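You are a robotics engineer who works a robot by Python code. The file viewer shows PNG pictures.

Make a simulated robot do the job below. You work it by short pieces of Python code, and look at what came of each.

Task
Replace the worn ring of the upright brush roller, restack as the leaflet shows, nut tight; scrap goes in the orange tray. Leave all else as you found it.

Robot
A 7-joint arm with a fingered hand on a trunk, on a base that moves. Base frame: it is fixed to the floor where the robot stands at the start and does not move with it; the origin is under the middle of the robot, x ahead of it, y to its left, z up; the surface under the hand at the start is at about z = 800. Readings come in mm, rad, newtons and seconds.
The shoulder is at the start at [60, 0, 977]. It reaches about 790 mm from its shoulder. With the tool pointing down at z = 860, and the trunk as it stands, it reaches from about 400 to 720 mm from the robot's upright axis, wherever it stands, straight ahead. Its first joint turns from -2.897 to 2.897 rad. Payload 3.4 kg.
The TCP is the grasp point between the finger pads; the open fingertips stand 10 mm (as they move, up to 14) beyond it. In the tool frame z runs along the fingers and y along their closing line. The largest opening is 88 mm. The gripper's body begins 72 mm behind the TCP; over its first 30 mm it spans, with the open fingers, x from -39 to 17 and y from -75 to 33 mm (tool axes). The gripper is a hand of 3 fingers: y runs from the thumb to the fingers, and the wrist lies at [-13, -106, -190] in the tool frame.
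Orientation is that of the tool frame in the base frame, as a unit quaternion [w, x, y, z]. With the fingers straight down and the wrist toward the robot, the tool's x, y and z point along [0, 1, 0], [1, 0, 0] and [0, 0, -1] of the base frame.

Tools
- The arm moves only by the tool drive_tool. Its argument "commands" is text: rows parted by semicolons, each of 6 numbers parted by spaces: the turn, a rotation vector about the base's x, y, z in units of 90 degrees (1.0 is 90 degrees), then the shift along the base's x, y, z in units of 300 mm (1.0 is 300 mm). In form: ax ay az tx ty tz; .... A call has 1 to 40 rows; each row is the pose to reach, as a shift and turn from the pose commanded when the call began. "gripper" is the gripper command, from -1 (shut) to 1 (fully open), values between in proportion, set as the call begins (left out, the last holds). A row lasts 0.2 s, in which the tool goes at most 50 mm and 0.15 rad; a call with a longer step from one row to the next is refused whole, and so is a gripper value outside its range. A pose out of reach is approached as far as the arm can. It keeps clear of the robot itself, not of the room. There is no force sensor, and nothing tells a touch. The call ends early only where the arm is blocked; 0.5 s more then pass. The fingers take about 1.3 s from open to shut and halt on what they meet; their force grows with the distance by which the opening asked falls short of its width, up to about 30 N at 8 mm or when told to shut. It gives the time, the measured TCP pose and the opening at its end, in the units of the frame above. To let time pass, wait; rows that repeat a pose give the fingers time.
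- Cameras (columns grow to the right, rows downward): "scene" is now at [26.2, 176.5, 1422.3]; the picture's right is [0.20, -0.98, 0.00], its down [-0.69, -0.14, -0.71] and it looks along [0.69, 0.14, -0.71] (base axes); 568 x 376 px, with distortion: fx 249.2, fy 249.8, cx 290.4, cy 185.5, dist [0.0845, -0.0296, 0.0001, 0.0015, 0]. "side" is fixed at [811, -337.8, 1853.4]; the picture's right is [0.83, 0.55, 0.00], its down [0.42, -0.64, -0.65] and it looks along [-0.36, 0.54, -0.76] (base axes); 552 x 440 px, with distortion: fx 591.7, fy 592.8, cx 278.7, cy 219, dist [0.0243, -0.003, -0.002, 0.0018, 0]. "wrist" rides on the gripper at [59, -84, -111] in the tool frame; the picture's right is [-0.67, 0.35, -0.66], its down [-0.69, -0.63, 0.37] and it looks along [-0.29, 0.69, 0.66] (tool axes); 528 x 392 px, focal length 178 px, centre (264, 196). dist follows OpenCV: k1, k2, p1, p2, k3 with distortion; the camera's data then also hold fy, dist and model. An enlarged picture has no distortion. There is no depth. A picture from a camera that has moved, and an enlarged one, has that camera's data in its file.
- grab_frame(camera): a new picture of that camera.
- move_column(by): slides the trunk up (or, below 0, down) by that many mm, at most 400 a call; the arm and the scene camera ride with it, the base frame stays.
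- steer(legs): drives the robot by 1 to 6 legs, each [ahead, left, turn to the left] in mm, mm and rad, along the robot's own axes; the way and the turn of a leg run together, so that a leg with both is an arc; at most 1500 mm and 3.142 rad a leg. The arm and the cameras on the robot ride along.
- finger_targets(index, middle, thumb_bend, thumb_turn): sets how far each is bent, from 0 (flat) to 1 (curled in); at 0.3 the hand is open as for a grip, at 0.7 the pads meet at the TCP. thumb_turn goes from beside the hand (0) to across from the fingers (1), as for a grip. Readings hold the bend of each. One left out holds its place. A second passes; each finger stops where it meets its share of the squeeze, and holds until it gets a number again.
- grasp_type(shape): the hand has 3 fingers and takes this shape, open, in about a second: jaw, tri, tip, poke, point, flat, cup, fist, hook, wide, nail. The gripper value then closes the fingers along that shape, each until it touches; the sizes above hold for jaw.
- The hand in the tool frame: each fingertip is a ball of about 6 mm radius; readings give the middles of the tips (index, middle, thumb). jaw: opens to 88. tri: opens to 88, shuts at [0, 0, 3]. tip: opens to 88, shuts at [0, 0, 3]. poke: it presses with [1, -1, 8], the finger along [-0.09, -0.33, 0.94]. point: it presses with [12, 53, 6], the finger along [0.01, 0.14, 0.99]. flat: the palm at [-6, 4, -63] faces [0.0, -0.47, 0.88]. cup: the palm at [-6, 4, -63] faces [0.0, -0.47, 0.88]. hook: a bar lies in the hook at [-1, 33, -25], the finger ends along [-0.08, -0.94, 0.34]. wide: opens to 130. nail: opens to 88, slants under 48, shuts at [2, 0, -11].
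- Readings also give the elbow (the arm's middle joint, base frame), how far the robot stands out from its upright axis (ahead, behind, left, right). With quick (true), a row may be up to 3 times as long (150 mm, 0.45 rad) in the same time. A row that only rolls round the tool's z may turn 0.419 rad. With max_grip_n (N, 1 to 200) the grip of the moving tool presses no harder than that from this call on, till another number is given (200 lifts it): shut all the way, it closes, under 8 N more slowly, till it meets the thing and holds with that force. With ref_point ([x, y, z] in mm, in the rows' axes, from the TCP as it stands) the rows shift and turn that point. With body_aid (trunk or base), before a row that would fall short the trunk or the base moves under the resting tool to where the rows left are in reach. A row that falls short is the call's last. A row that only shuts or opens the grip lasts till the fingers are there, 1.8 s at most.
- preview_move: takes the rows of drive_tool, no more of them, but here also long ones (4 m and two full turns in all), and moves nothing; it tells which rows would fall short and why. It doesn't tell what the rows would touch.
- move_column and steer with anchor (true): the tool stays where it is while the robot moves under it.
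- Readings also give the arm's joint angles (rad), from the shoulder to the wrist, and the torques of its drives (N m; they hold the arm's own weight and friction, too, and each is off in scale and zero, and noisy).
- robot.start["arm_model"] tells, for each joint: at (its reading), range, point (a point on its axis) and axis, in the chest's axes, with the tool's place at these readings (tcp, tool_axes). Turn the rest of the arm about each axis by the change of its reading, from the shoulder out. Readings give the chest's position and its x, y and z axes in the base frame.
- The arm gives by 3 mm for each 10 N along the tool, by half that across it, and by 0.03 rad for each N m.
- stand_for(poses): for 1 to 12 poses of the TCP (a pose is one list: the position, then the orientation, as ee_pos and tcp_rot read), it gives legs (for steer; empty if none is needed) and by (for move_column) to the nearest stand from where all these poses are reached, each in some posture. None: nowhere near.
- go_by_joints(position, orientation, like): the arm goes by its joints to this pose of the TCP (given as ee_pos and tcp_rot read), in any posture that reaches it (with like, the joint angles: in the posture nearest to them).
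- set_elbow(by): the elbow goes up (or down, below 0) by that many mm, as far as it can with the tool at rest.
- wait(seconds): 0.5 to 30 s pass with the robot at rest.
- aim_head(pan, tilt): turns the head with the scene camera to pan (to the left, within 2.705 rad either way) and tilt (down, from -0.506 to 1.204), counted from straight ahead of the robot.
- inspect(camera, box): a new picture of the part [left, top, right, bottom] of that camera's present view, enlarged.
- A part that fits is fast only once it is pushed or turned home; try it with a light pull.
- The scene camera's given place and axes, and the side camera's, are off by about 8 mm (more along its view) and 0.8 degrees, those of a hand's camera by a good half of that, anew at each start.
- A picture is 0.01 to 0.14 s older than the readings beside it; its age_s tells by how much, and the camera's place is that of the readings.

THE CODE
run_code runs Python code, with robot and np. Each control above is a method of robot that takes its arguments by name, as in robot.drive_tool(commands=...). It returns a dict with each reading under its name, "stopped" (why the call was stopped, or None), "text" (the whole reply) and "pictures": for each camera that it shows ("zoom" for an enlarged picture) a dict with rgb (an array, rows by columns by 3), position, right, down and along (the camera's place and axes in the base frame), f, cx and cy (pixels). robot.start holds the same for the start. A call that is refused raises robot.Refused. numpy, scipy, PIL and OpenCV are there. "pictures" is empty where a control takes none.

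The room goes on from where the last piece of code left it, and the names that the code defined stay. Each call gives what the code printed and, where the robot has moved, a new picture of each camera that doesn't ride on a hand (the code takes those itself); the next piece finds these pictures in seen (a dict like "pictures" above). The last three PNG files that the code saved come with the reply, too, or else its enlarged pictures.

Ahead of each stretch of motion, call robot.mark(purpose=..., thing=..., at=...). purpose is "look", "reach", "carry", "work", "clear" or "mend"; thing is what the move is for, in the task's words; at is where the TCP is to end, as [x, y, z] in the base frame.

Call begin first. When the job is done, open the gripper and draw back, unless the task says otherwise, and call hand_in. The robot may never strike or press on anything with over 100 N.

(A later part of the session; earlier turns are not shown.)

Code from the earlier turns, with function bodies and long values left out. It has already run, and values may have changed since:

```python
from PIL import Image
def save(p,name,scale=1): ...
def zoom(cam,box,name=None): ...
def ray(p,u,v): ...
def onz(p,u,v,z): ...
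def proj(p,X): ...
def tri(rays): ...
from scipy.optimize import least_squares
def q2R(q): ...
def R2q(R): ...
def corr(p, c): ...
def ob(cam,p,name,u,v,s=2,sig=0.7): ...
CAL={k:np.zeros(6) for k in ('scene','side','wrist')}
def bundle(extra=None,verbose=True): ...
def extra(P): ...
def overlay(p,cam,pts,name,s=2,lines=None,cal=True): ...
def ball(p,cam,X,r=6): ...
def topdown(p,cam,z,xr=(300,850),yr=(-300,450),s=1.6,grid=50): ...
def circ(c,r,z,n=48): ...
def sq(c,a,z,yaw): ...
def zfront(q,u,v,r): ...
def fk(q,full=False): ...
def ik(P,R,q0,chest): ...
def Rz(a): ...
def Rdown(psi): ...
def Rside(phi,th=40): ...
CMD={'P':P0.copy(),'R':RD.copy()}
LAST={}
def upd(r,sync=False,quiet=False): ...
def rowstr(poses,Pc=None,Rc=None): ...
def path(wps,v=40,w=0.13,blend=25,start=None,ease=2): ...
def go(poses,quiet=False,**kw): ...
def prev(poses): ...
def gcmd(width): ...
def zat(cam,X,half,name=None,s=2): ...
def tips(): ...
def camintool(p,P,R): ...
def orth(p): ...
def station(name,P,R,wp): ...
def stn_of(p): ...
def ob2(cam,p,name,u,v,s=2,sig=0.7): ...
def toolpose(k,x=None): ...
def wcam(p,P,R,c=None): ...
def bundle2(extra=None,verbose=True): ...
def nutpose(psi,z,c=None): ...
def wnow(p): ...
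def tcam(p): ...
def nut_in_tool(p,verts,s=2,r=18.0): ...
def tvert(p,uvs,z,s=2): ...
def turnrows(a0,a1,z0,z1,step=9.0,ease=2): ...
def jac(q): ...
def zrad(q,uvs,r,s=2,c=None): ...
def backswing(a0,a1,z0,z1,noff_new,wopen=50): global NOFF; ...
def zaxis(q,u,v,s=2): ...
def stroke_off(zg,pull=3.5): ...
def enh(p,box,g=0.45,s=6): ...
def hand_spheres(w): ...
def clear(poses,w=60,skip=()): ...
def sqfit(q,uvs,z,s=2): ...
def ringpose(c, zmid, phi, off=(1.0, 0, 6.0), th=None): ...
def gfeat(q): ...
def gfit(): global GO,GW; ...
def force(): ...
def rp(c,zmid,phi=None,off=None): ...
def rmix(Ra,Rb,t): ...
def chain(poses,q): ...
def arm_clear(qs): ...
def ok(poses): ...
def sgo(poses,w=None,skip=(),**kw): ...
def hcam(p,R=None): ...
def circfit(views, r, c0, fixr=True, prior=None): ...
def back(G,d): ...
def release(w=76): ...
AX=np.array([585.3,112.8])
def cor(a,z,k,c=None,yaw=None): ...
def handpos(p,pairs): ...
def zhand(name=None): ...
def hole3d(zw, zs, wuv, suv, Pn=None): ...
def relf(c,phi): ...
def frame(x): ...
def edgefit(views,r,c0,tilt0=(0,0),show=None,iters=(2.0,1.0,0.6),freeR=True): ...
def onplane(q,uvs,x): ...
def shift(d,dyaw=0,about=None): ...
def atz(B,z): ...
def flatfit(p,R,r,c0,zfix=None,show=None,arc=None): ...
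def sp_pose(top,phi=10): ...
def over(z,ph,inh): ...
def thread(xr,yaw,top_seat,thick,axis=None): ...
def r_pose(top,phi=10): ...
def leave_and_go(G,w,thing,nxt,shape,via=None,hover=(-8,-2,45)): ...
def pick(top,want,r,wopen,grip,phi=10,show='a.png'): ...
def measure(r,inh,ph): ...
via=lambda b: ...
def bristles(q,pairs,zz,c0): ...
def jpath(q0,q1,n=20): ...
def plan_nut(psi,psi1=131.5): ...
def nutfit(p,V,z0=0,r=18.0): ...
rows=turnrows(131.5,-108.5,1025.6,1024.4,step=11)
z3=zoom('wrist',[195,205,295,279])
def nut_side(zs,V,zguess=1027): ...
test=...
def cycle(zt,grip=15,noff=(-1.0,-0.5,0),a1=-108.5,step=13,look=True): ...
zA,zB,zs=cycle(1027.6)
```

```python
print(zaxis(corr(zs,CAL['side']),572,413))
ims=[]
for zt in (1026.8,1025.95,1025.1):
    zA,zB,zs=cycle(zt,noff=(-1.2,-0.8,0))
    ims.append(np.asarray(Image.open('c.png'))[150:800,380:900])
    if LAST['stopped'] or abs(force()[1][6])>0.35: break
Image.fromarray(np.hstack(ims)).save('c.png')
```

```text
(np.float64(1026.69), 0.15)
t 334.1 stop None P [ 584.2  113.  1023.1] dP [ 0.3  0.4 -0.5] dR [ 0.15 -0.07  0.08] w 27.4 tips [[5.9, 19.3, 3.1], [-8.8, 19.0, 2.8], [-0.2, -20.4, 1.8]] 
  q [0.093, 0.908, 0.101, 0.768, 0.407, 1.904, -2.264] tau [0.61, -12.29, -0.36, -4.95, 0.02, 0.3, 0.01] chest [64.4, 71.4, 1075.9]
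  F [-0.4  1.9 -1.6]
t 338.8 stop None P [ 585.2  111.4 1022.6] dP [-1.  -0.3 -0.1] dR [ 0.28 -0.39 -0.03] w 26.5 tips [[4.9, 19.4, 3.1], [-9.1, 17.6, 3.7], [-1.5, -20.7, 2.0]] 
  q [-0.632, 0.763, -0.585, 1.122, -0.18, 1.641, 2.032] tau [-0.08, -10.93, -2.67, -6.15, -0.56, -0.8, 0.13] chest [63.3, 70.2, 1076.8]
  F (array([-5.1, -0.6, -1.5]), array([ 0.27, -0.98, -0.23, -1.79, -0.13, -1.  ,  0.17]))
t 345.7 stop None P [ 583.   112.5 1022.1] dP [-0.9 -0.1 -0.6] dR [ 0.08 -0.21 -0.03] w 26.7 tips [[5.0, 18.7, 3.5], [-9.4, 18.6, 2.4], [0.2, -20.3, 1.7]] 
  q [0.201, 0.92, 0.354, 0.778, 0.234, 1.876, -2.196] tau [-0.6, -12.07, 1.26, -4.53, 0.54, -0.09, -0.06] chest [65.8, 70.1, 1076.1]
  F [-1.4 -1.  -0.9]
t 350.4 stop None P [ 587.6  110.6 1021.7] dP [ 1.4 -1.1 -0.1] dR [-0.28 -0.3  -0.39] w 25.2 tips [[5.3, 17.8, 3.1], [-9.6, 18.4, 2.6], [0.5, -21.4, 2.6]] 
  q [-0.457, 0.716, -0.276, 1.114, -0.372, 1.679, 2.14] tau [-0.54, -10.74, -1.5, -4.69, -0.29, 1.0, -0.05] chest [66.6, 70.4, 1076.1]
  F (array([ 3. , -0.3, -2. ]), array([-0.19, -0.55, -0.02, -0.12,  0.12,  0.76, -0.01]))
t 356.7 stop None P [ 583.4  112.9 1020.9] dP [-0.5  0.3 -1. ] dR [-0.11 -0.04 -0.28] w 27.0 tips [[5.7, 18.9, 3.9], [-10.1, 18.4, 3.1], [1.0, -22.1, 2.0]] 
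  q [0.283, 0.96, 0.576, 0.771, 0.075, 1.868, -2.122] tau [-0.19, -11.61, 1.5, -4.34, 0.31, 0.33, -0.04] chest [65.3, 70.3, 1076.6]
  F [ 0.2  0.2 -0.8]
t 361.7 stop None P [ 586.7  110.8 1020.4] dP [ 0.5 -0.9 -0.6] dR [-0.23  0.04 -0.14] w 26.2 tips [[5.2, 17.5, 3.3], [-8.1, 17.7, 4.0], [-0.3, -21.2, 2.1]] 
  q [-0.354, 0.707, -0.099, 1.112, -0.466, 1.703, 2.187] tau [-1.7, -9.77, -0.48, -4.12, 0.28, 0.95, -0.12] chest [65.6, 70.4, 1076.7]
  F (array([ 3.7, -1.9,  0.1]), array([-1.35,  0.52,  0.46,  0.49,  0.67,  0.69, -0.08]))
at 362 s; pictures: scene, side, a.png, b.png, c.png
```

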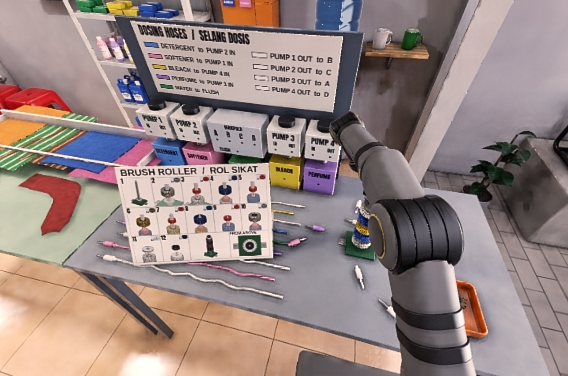

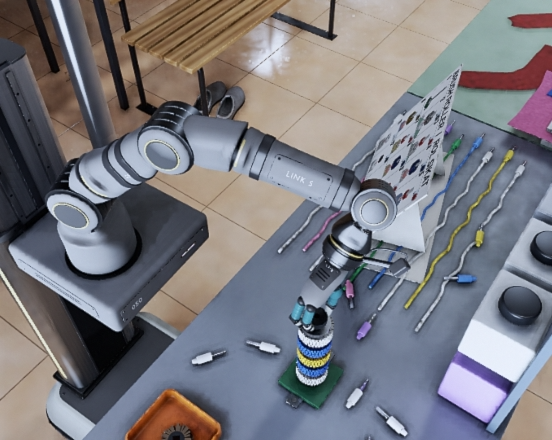

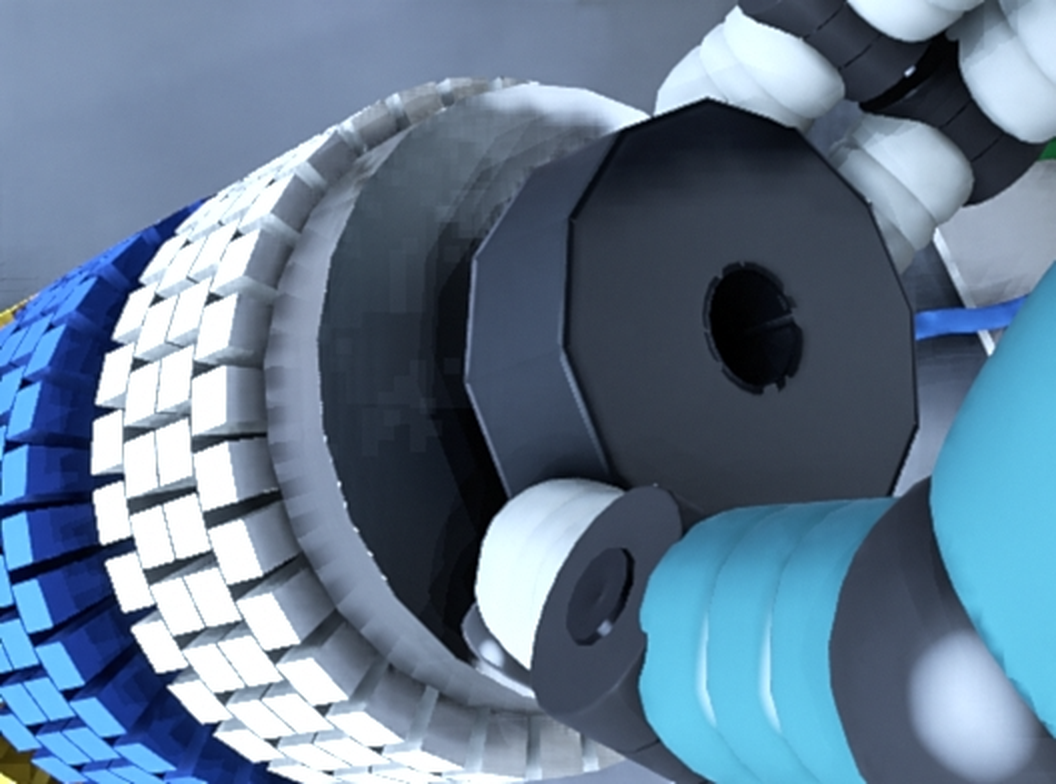

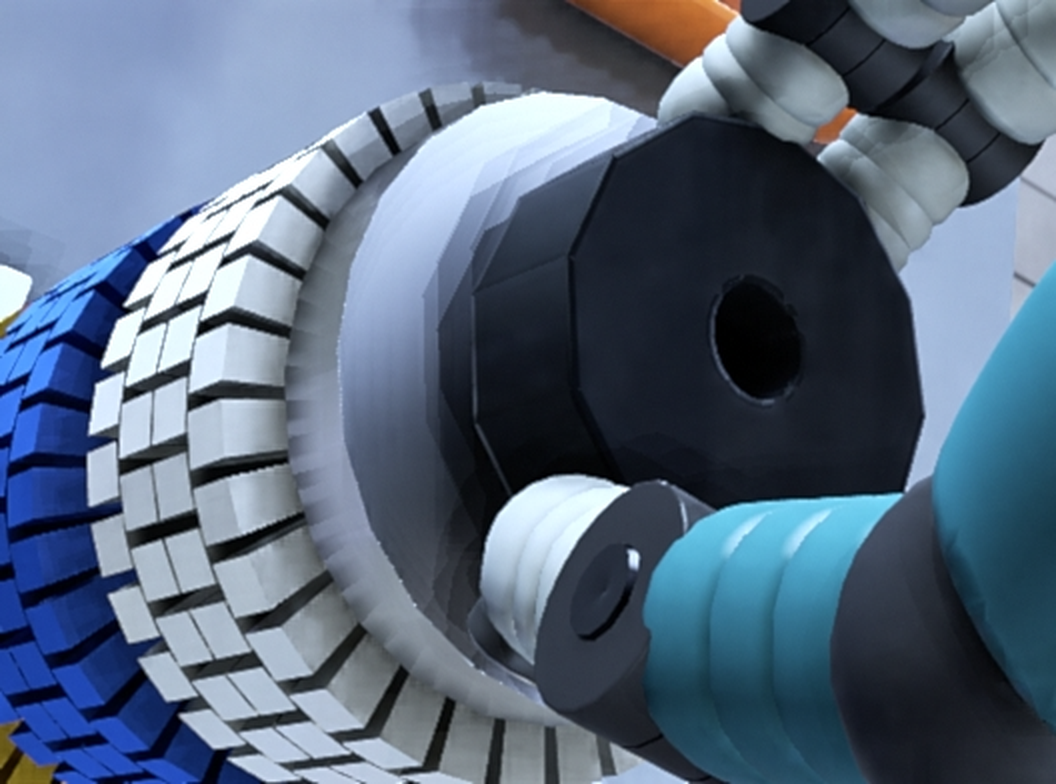

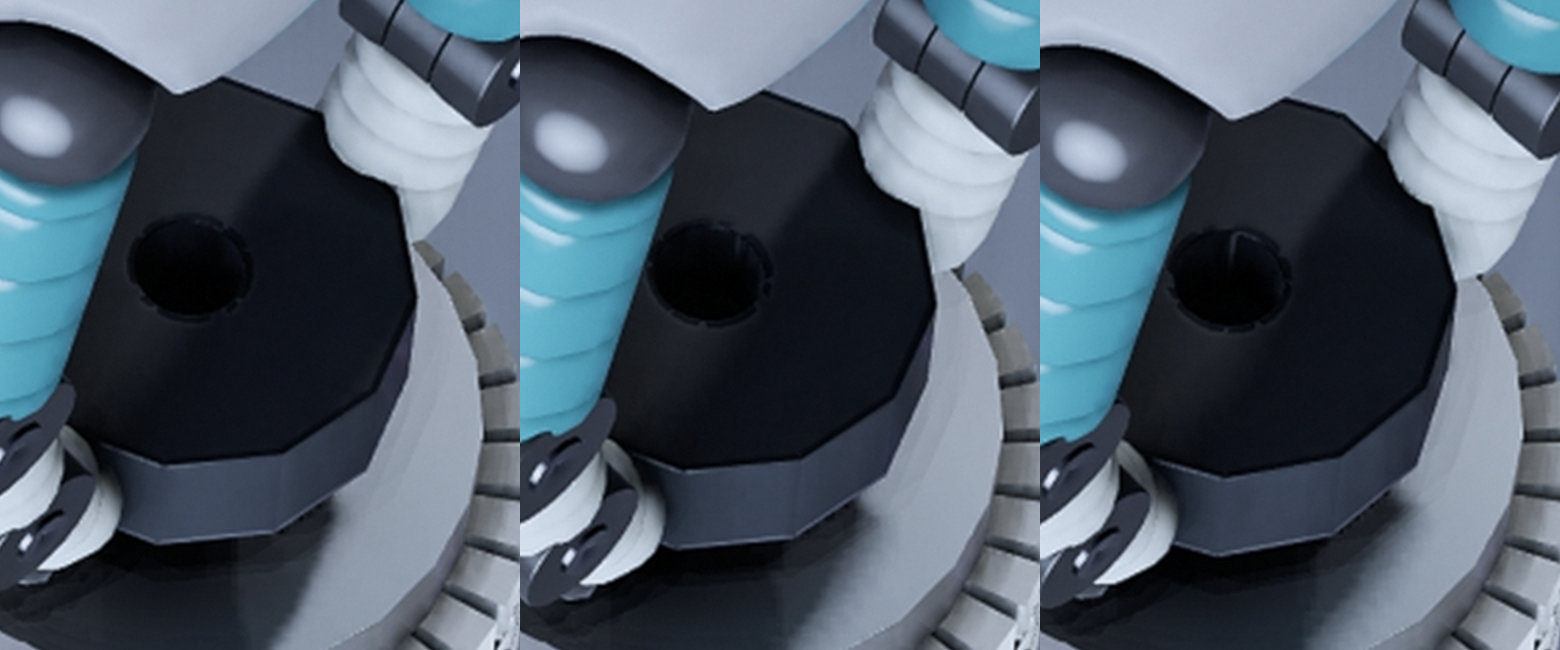

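```python
print(zaxis(corr(zs,CAL['side']),570,431))
zA,zB,zs=cycle(1024.3,grip=200,noff=(-1.2,-0.8,0),step=12)
```

```text
(np.float64(1023.99), 0.12)
t 368.2 stop None P [ 583.3  112.1 1021. ] dP [-0.6 -0.5 -0.1] dR [-0.08  0.21 -0.13] w 22.5 tips [[0.2, 19.1, 2.6], [-10.6, 18.3, 2.5], [-0.4, -20.7, 3.4]] 
  q [0.293, 0.97, 0.609, 0.771, 0.049, 1.868, -2.114] tau [-0.43, -12.16, 1.73, -4.27, 0.38, -0.04, -0.08] chest [64.9, 70.2, 1076.8]
  F [-1.4 -0.3 -1. ]
t 373.1 stop None P [ 586.7  112.8 1020. ] dP [ 0.5  1.1 -0.2] dR [-0.26 -0.19  0.08] w 20.2 tips [[2.4, 17.9, 3.7], [-10.5, 18.0, 3.0], [-4.0, -19.8, 1.5]] 
  q [-0.346, 0.702, -0.08, 1.122, -0.478, 1.695, 2.196] tau [-0.24, -9.57, -1.23, -4.09, -0.23, 0.8, 0.05] chest [65.5, 70.8, 1076.9]
  F (array([2. , 0.9, 0.6]), array([ 0.11,  0.7 , -0.35,  0.53,  0.16,  0.54,  0.09]))
at 373 s; pictures: scene, side, a.png, b.png, c.png
```

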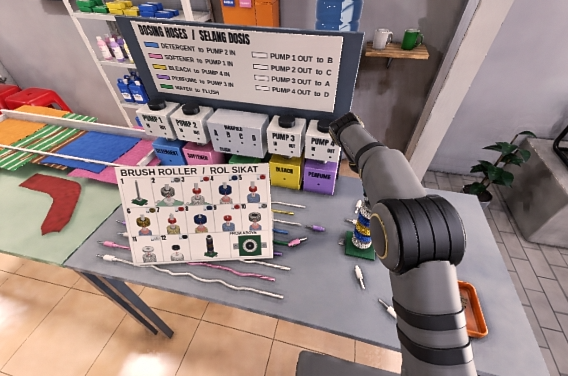

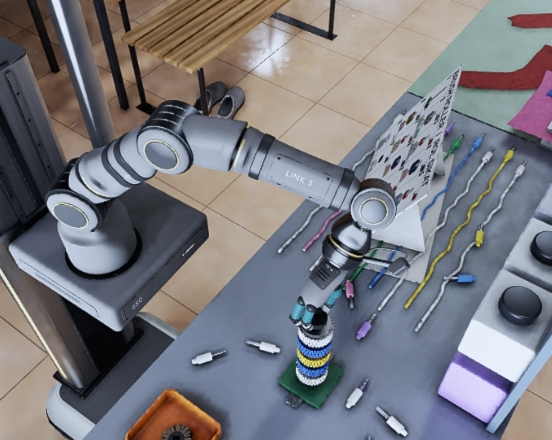

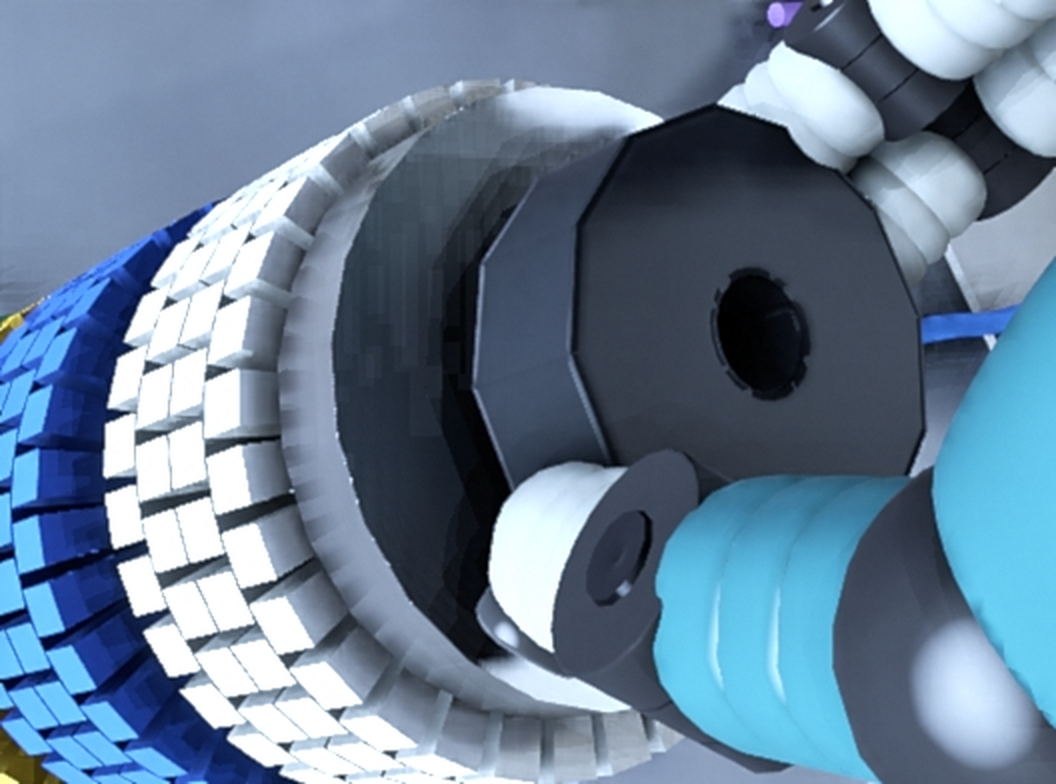

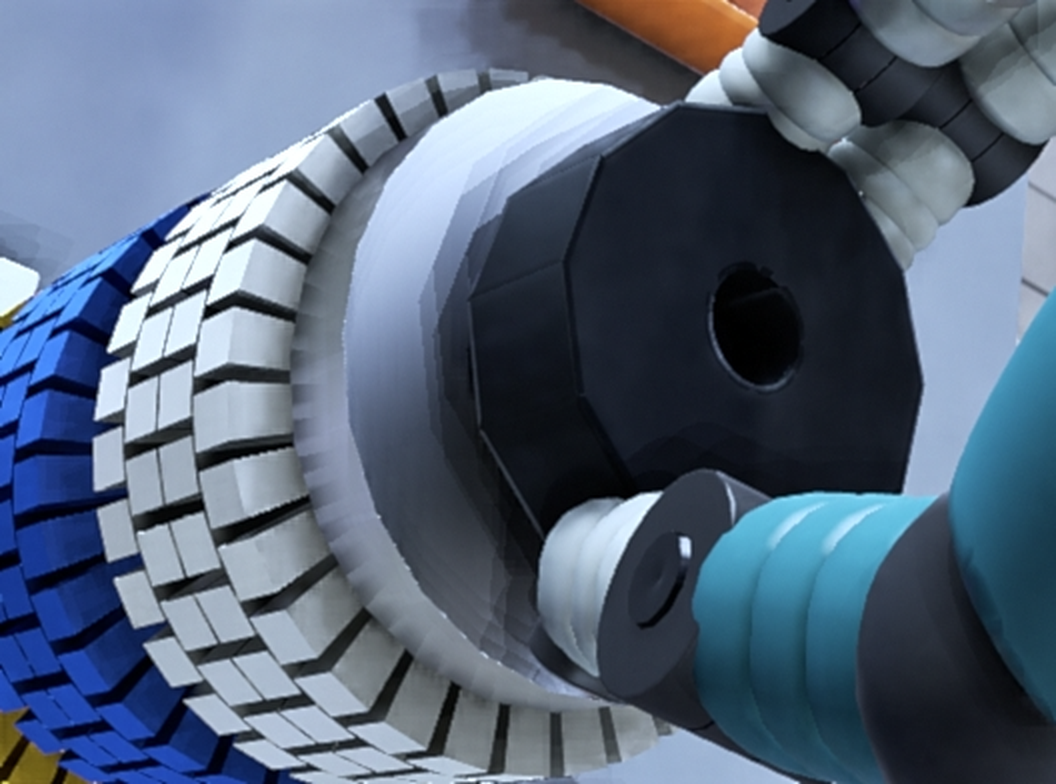

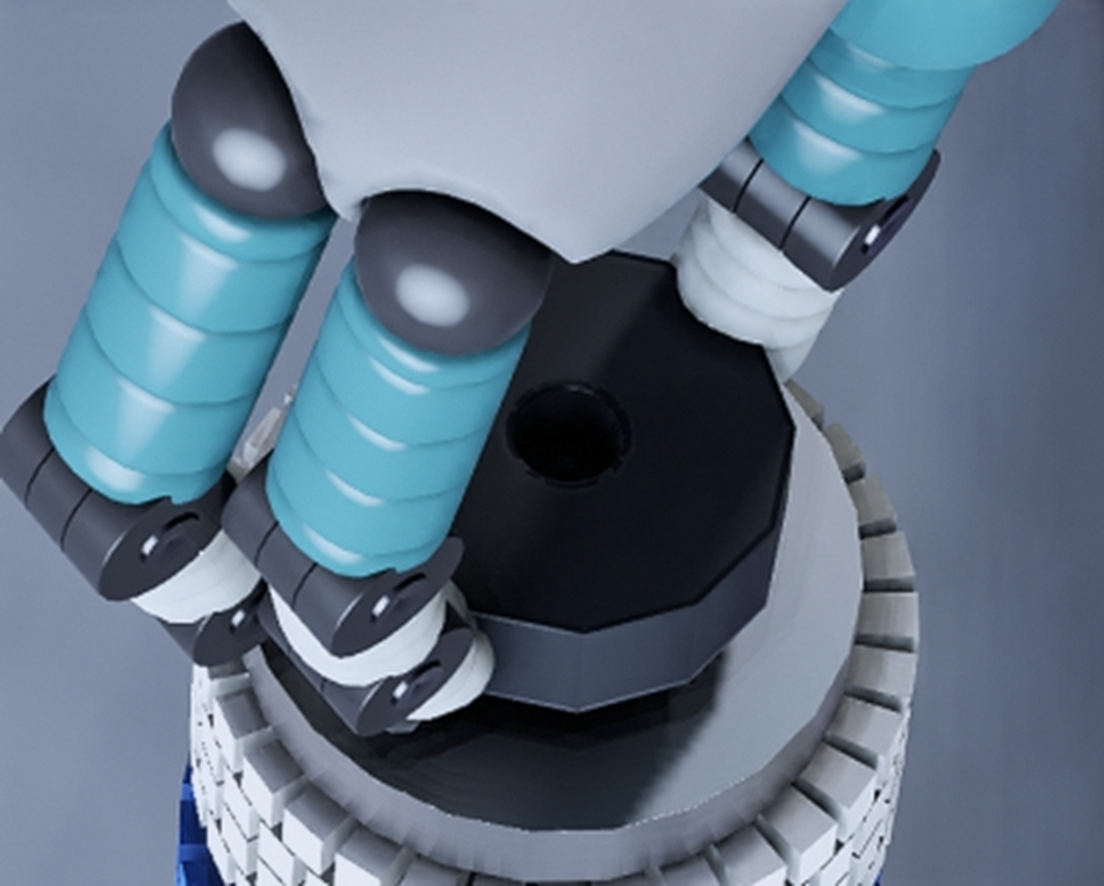

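```python
qs=corr(zs,CAL['side'])
print(zaxis(qs,569,435))
Vs=[(795,428),(773,529),(697,605),(582,632),(470,612),(672,263)]
H=np.array([onz(qs,u/2,v/2,1023.3) for u,v in Vs])[:,:2]-AX;print(np.linalg.norm(H,axis=1).round(2),np.degrees(np.arctan2(H[:,1],H[:,0])).round(1))
def wrench():
    q=LAST['joint angles'];d=np.array(LAST['joint torques'])-gfeat(q)@GW-GO;W=1/np.array([.3,.4,.3,.35,.12,.12,.04]);J=jac(q)
    A=np.vstack([J[:3],J[5:6]]).T
    F=np.linalg.lstsq(A*W[:,None],d*W,rcond=None)[0];return (-F).round(2)
print(jac(LAST['joint angles']).round(2));print(wrench())
nutfit(zA,[(718,104),(872,205),(920,318),(927,432),(572,352),(580,225),(629,135)],-3)
nutfit(zB,[(677,102),(603,156),(566,262),(583,397),(900,272),(924,384)],-3)
```

```text
(np.float64(1023.38), 0.07)
[17.78 17.68 17.78 17.54 17.85 18.08] [ 35.5   5.  -25.1 -55.8 -84.6  94.1]
[[ 0.04 -0.05 -0.05 -0.23 -0.08 -0.2   0.02]
 [-0.46 -0.02  0.39 -0.08  0.18 -0.06 -0.02]
 [-0.   -0.45 -0.07 -0.26 -0.09  0.05  0.01]
 [-0.   -0.34  0.61 -0.28  0.93 -0.35 -0.19]
 [ 0.    0.94  0.22  0.96  0.26  0.8  -0.57]
 [-1.    0.    0.76 -0.05 -0.25 -0.49 -0.8 ]]
[2.17 0.49 0.68 0.17]
nut in tool [-2.63  0.25 -3.43] tilt [0.3 0. ] vertex ang 17.3 rms 2.04
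nut in tool [-2.12  0.37 -3.38] tilt [1.4 0. ] vertex ang 6.3 rms 0.67
at 373 s; pictures: none, as the robot has not moved
```

```python
rows=backswing(-108.5,15,CMD['P'][2],1020.3,np.array([-0.3,-0.8,0.]),wopen=50)
sgo(rows,quiet=True)
go([nutpose(15,1020.3)],gripper=-1,max_grip_n=30);print('  W',wrench())
zA=zoom('wrist',[195,205,295,279]);save(zA,'a.png',2)
sgo(turnrows(15,-9,1020.3,1020.2,step=6));print('  W',wrench())
zB=zoom('wrist',[195,205,295,279]);save(zB,'b.png',2)
zs=zat('side',[585,113,1020],35,'c.png')
```

```text
t 378.6 stop None P [ 586.5  114.2 1020.9] dP [0.5 0.9 0.6] dR [-0.05 -0.25  0.11] w 24.8 tips [[4.5, 18.2, 4.3], [-9.1, 16.9, 2.8], [1.0, -21.8, 2.2]] 
  q [0.298, 0.155, 0.332, 1.925, 0.234, 0.447, -0.431] tau [0.35, -6.93, -0.71, -5.08, -0.06, -0.39, -0.09] chest [64.9, 70.6, 1076.4]
  W [ 1.3   1.49 -1.87 -0.01]
t 380.3 stop None P [ 586.5  115.  1019.3] dP [ 0.4  2.  -0.9] dR [ 0.05 -0.41  0.65] w 19.8 tips [[10.1, 13.8, 3.6], [-9.2, 18.2, 3.3], [-3.7, -20.0, 2.1]] 
  q [-0.016, 0.131, 0.126, 1.948, -0.421, 0.463, 0.6] tau [1.12, -6.54, -2.26, -4.61, -0.45, 0.34, 0.06] chest [65.8, 71.0, 1075.9]
  W [ 2.12  3.37 -1.16  0.26]
at 380 s; pictures: scene, side, a.png, b.png, c.png
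```

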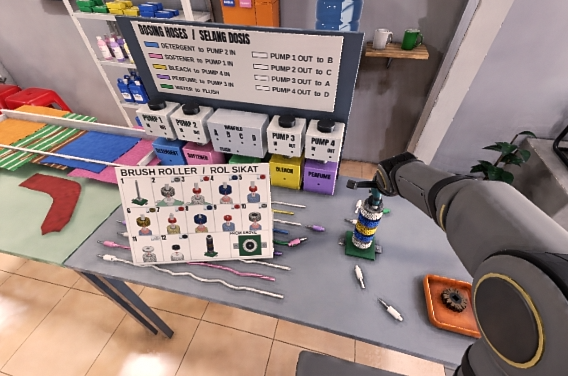

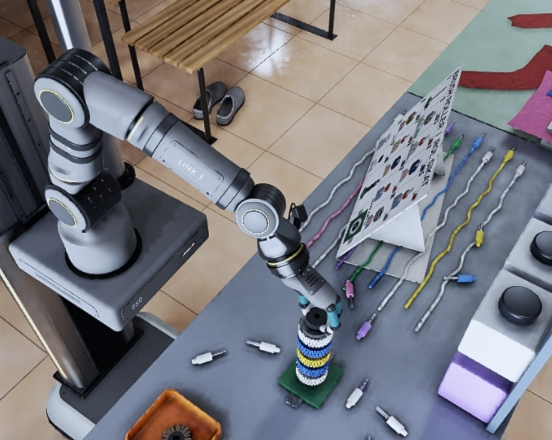

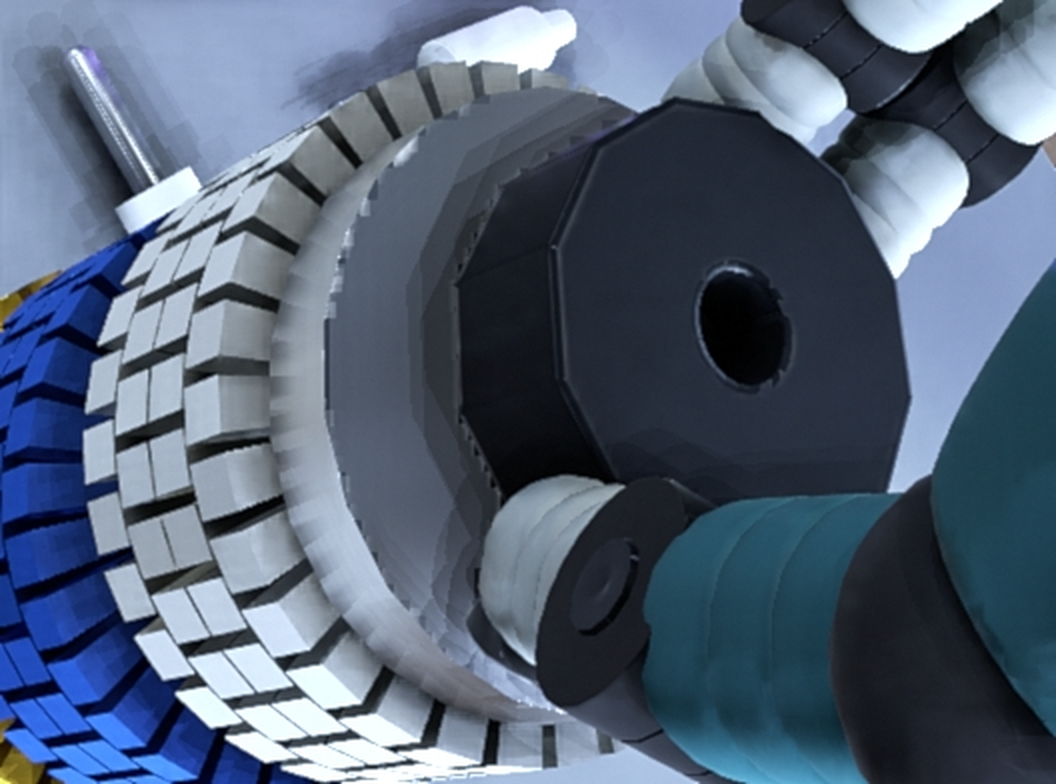

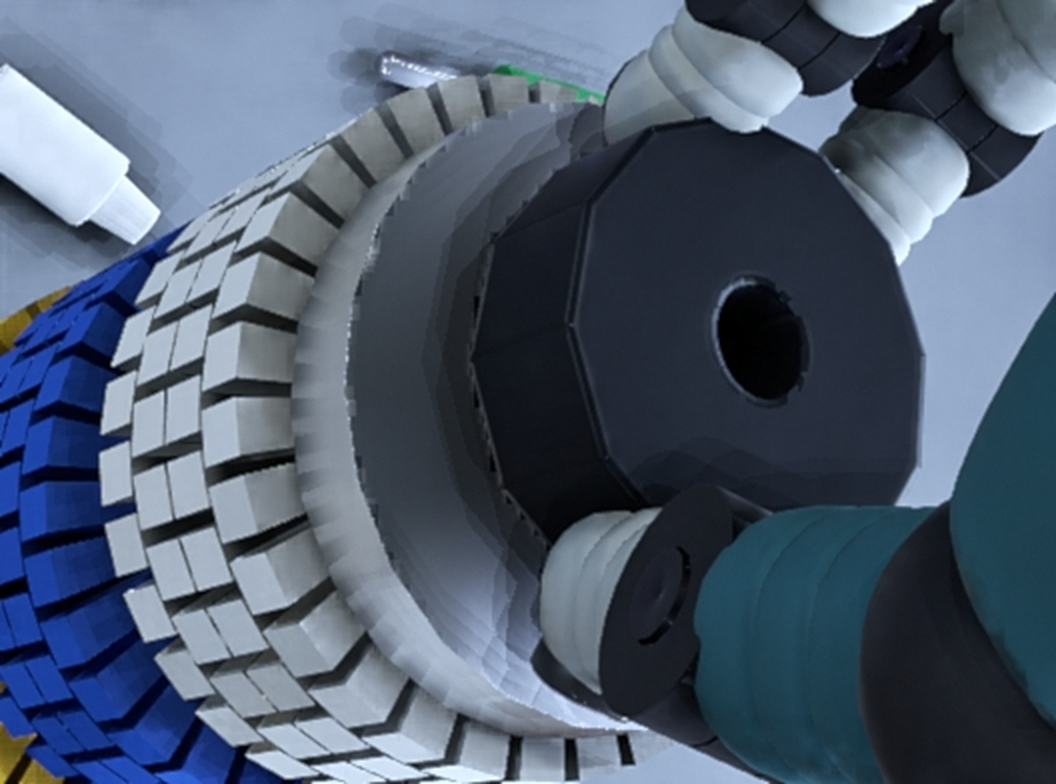

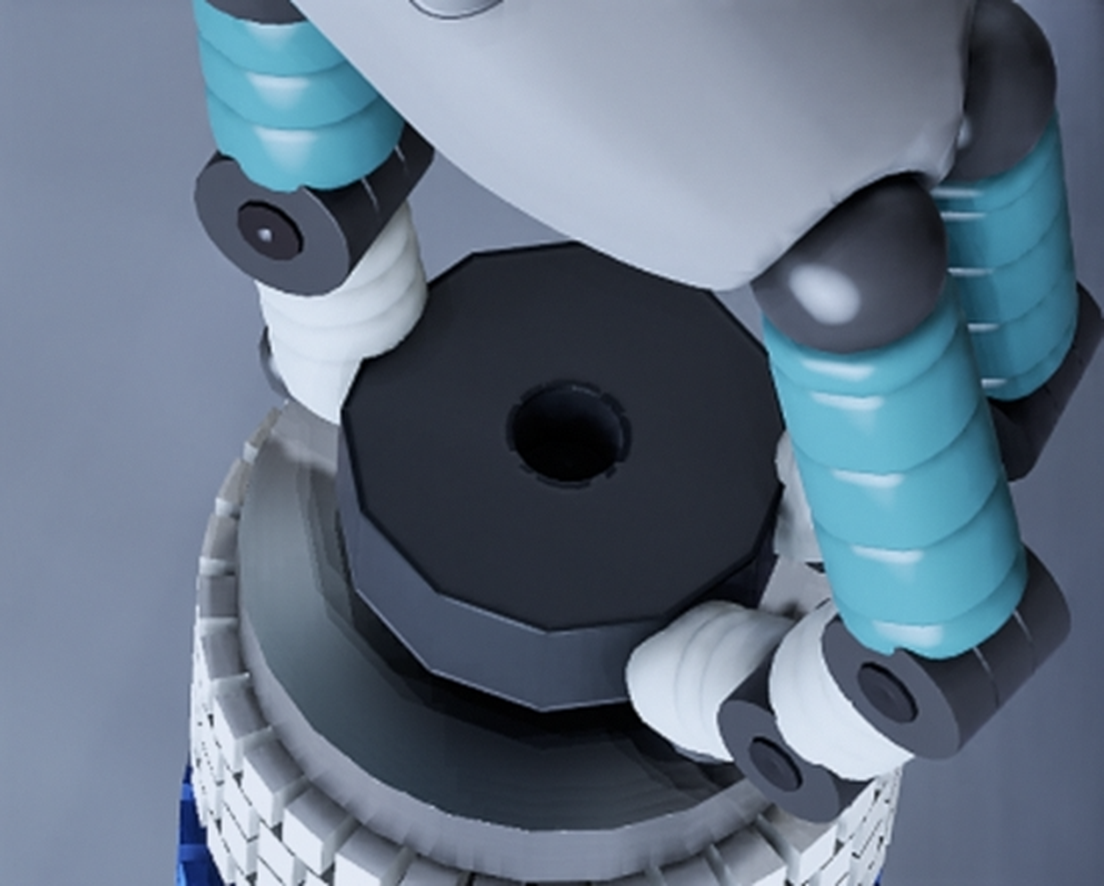

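```python
def vang(zs,Vs):
    qs=corr(zs,CAL['side']);H=np.array([onz(qs,u/2,v/2,1023.3) for u,v in Vs])[:,:2]-AX;a=np.degrees(np.arctan2(H[:,1],H[:,0]));print(np.linalg.norm(H,axis=1).round(2),a.round(1),(a%30).round(1))
vang(zs,[(548,632),(438,594),(360,512),(341,411),(475,252)])
print(zaxis(corr(zs,CAL['side']),569,434))
sgo(turnrows(-9,-21,1020.2,1020.2,step=4));print('  W',wrench())
zB=zoom('wrist',[195,205,295,279]);save(zB,'b.png',2)
zs=zat('side',[585,113,1020],35,'c.png')
```

```text
[17.7  17.81 18.   17.99 18.12] [ -64.4  -94.  -124.3 -153.8  145.3] [25.6 26.  25.7 26.2 25.3]
(np.float64(1023.53), 0.07)
t 381.7 stop None P [ 589.   120.5 1020.7] dP [2.8 7.7 0.5] dR [ 0.26 -0.38  1.62] w 20.1 tips [[2.2, 16.2, 2.0], [-10.0, 19.7, 2.9], [-3.5, -20.9, 1.6]] 
  q [-0.115, 0.155, 0.082, 1.915, -0.613, 0.572, 0.969] tau [5.25, -7.11, -6.07, -3.75, -1.26, 2.55, 0.07] chest [66.2, 71.8, 1076.7]
  W [ 6.69 11.85 -3.2   0.62]
at 382 s; pictures: scene, side, b.png, c.png
```

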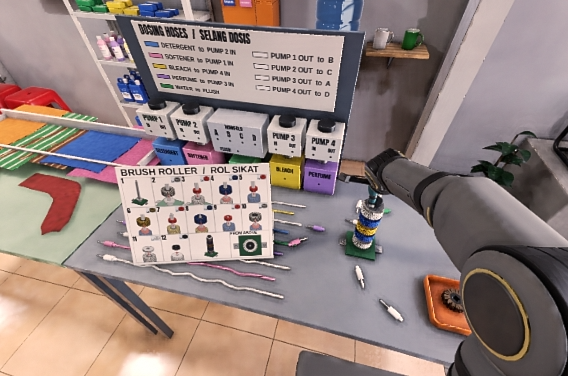

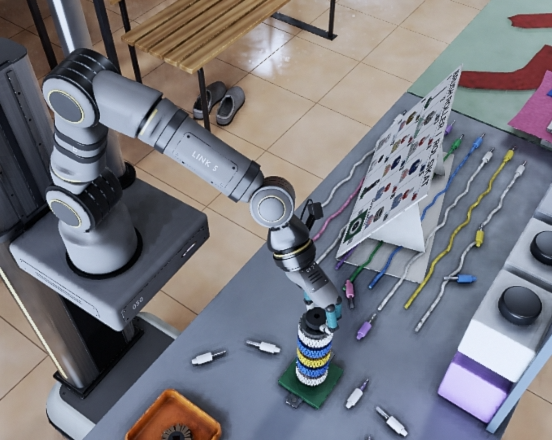

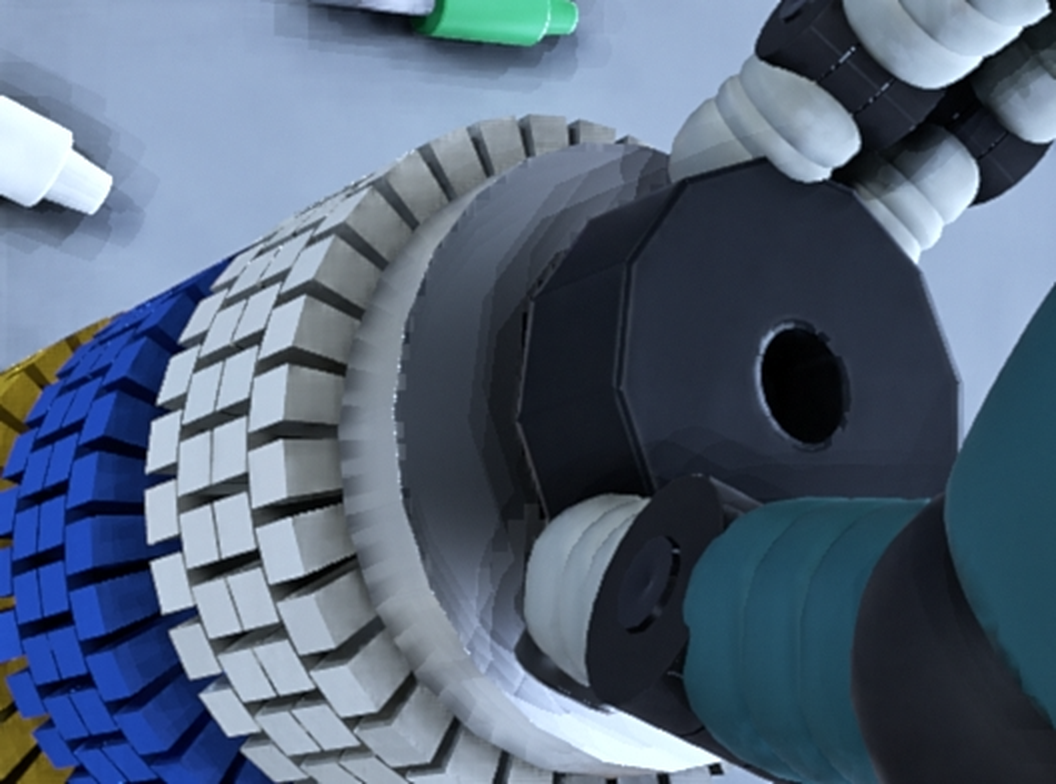

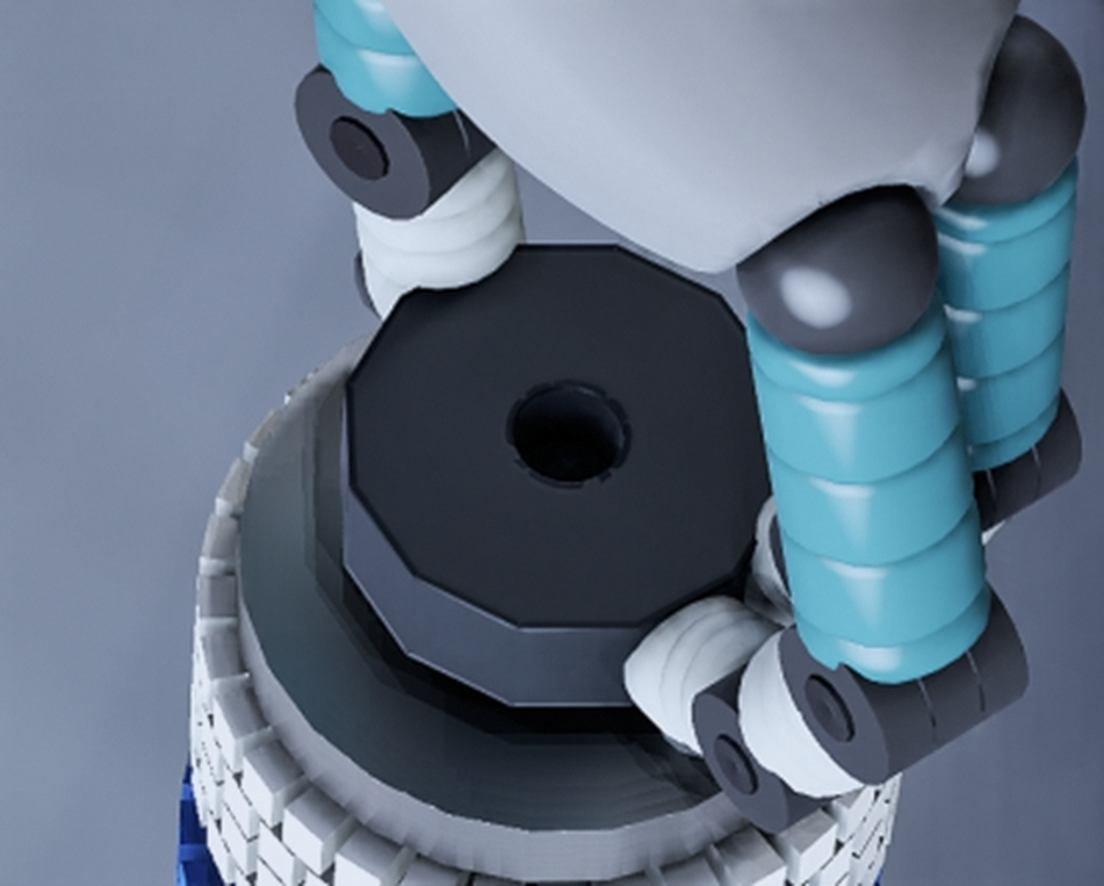

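```python
vang(zs,[(520,628),(413,576),(350,485),(349,381),(618,244),(715,293)])
release(56);print(LAST['ee_pos'],wrench())
zB=zoom('wrist',[195,205,295,279]);save(zB,'b.png',2)
zs=zat('side',[585,113,1020],35,'c.png')
```

```text
[17.77 17.86 17.91 17.85 18.13 17.76] [ -71.5 -101.9 -132.3 -162.8  108.6   80.4] [18.5 18.1 17.7 17.2 18.6 20.4]
[586.0, 113.6, 1020.1] [ 0.42 -0.25 -0.35  0.02]
at 383 s; pictures: scene, side, b.png, c.png
```

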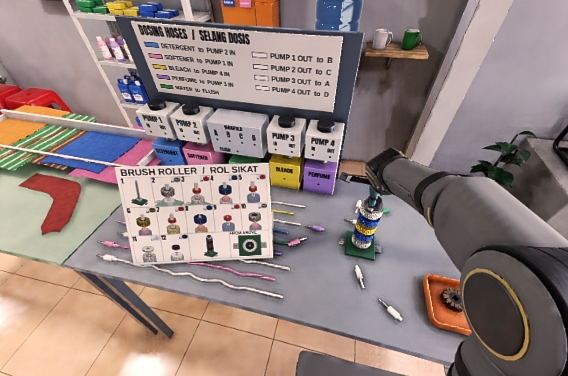

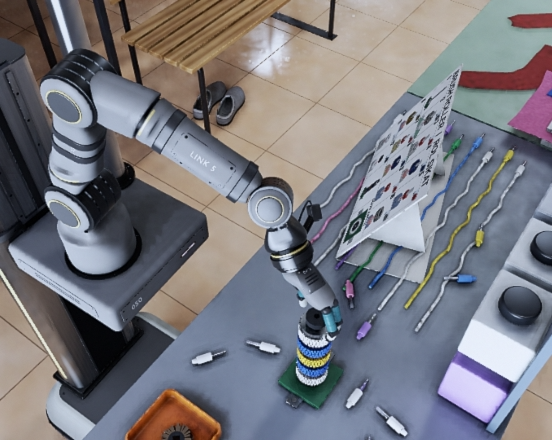

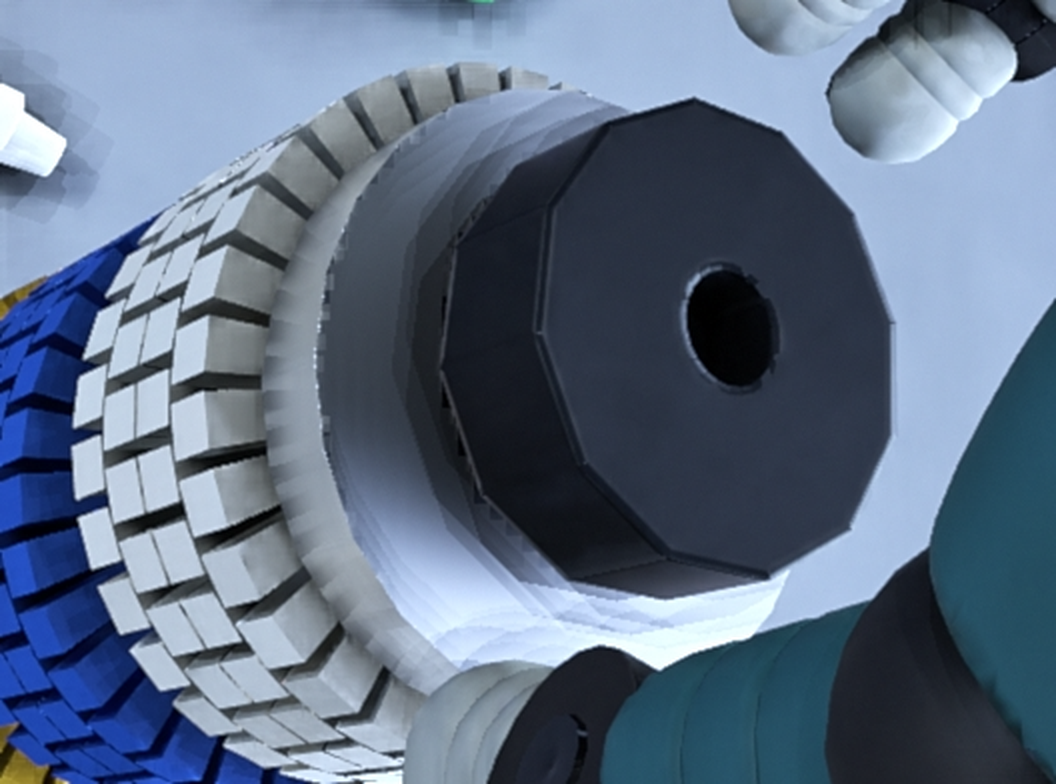

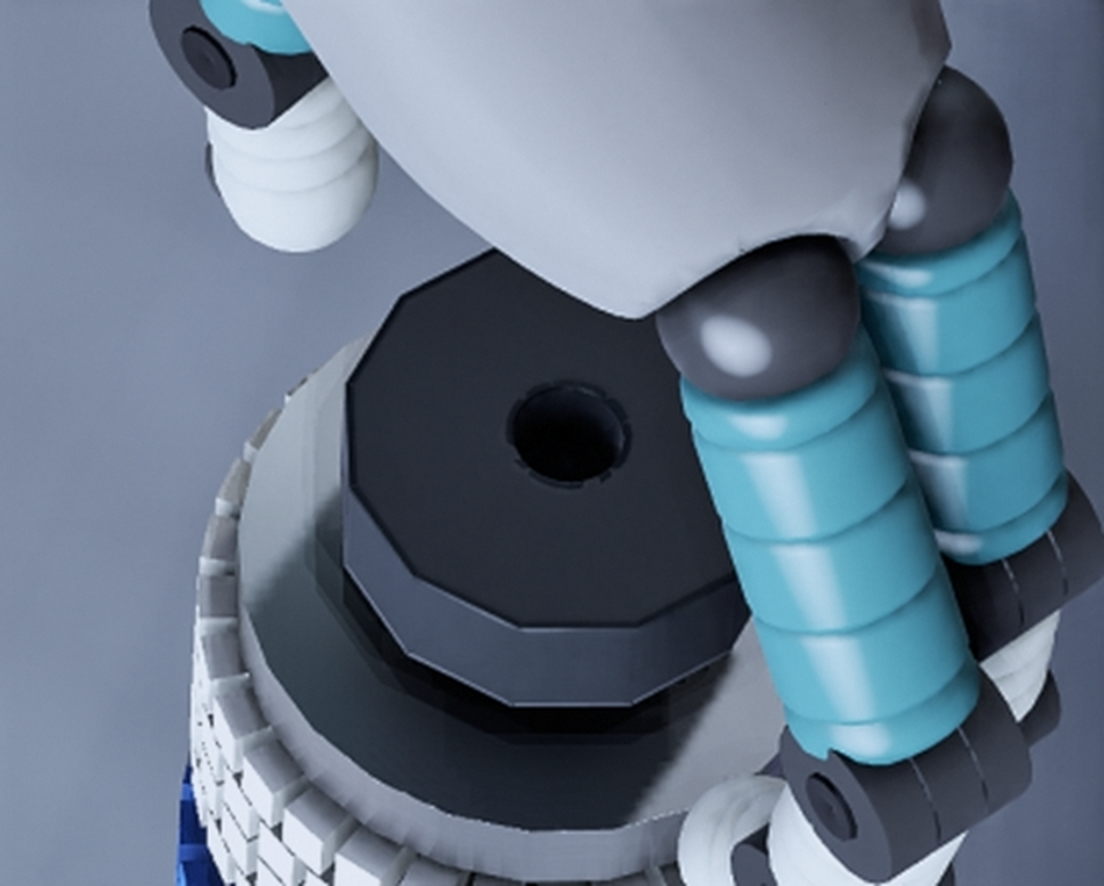

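```python
NOFF=np.array([0.8,-0.6,0.])
go([nutpose(-21,1019.8)],gripper=gcmd(44),quiet=True)
go([nutpose(-21,1019.8)],gripper=-1,max_grip_n=200);print('  W',wrench())
sgo(turnrows(-21,-45,1019.8,1019.8,step=5));print('  W',wrench())
zB=zoom('wrist',[195,205,295,279]);save(zB,'b.png',2)
zs=zat('side',[585,113,1020],35,'c.png')
```

```text
t 385.1 stop None P [ 585.   111.4 1018.5] dP [-0.6 -0.4 -1.3] dR [ 0.13 -0.19  0.22] w 27.8 tips [[5.0, 20.0, 3.1], [-9.4, 18.2, 2.8], [-0.5, -19.8, 1.2]] 
  q [-0.119, 0.154, 0.075, 1.922, -0.627, 0.586, 0.997] tau [-0.73, -7.58, -0.37, -5.3, -0.38, -0.49, 0.02] chest [65.6, 71.0, 1075.9]
  W [-0.18 -0.49 -2.05  0.02]
t 387.1 stop None P [ 585.   111.2 1018.6] dP [-0.2 -0.6 -1.2] dR [-0.06 -0.15  0.54] w 20.7 tips [[7.6, 18.1, 3.1], [-9.4, 16.8, 2.3], [-6.1, -19.0, 2.3]] 
  q [-0.246, 0.248, 0.038, 1.798, -0.754, 0.89, 1.482] tau [0.53, -8.72, -1.19, -5.17, -0.44, 0.18, 0.21] chest [65.8, 71.3, 1075.9]
  W [ 0.35  0.74 -2.62  0.31]
at 387 s; pictures: scene, side, b.png, c.png
```

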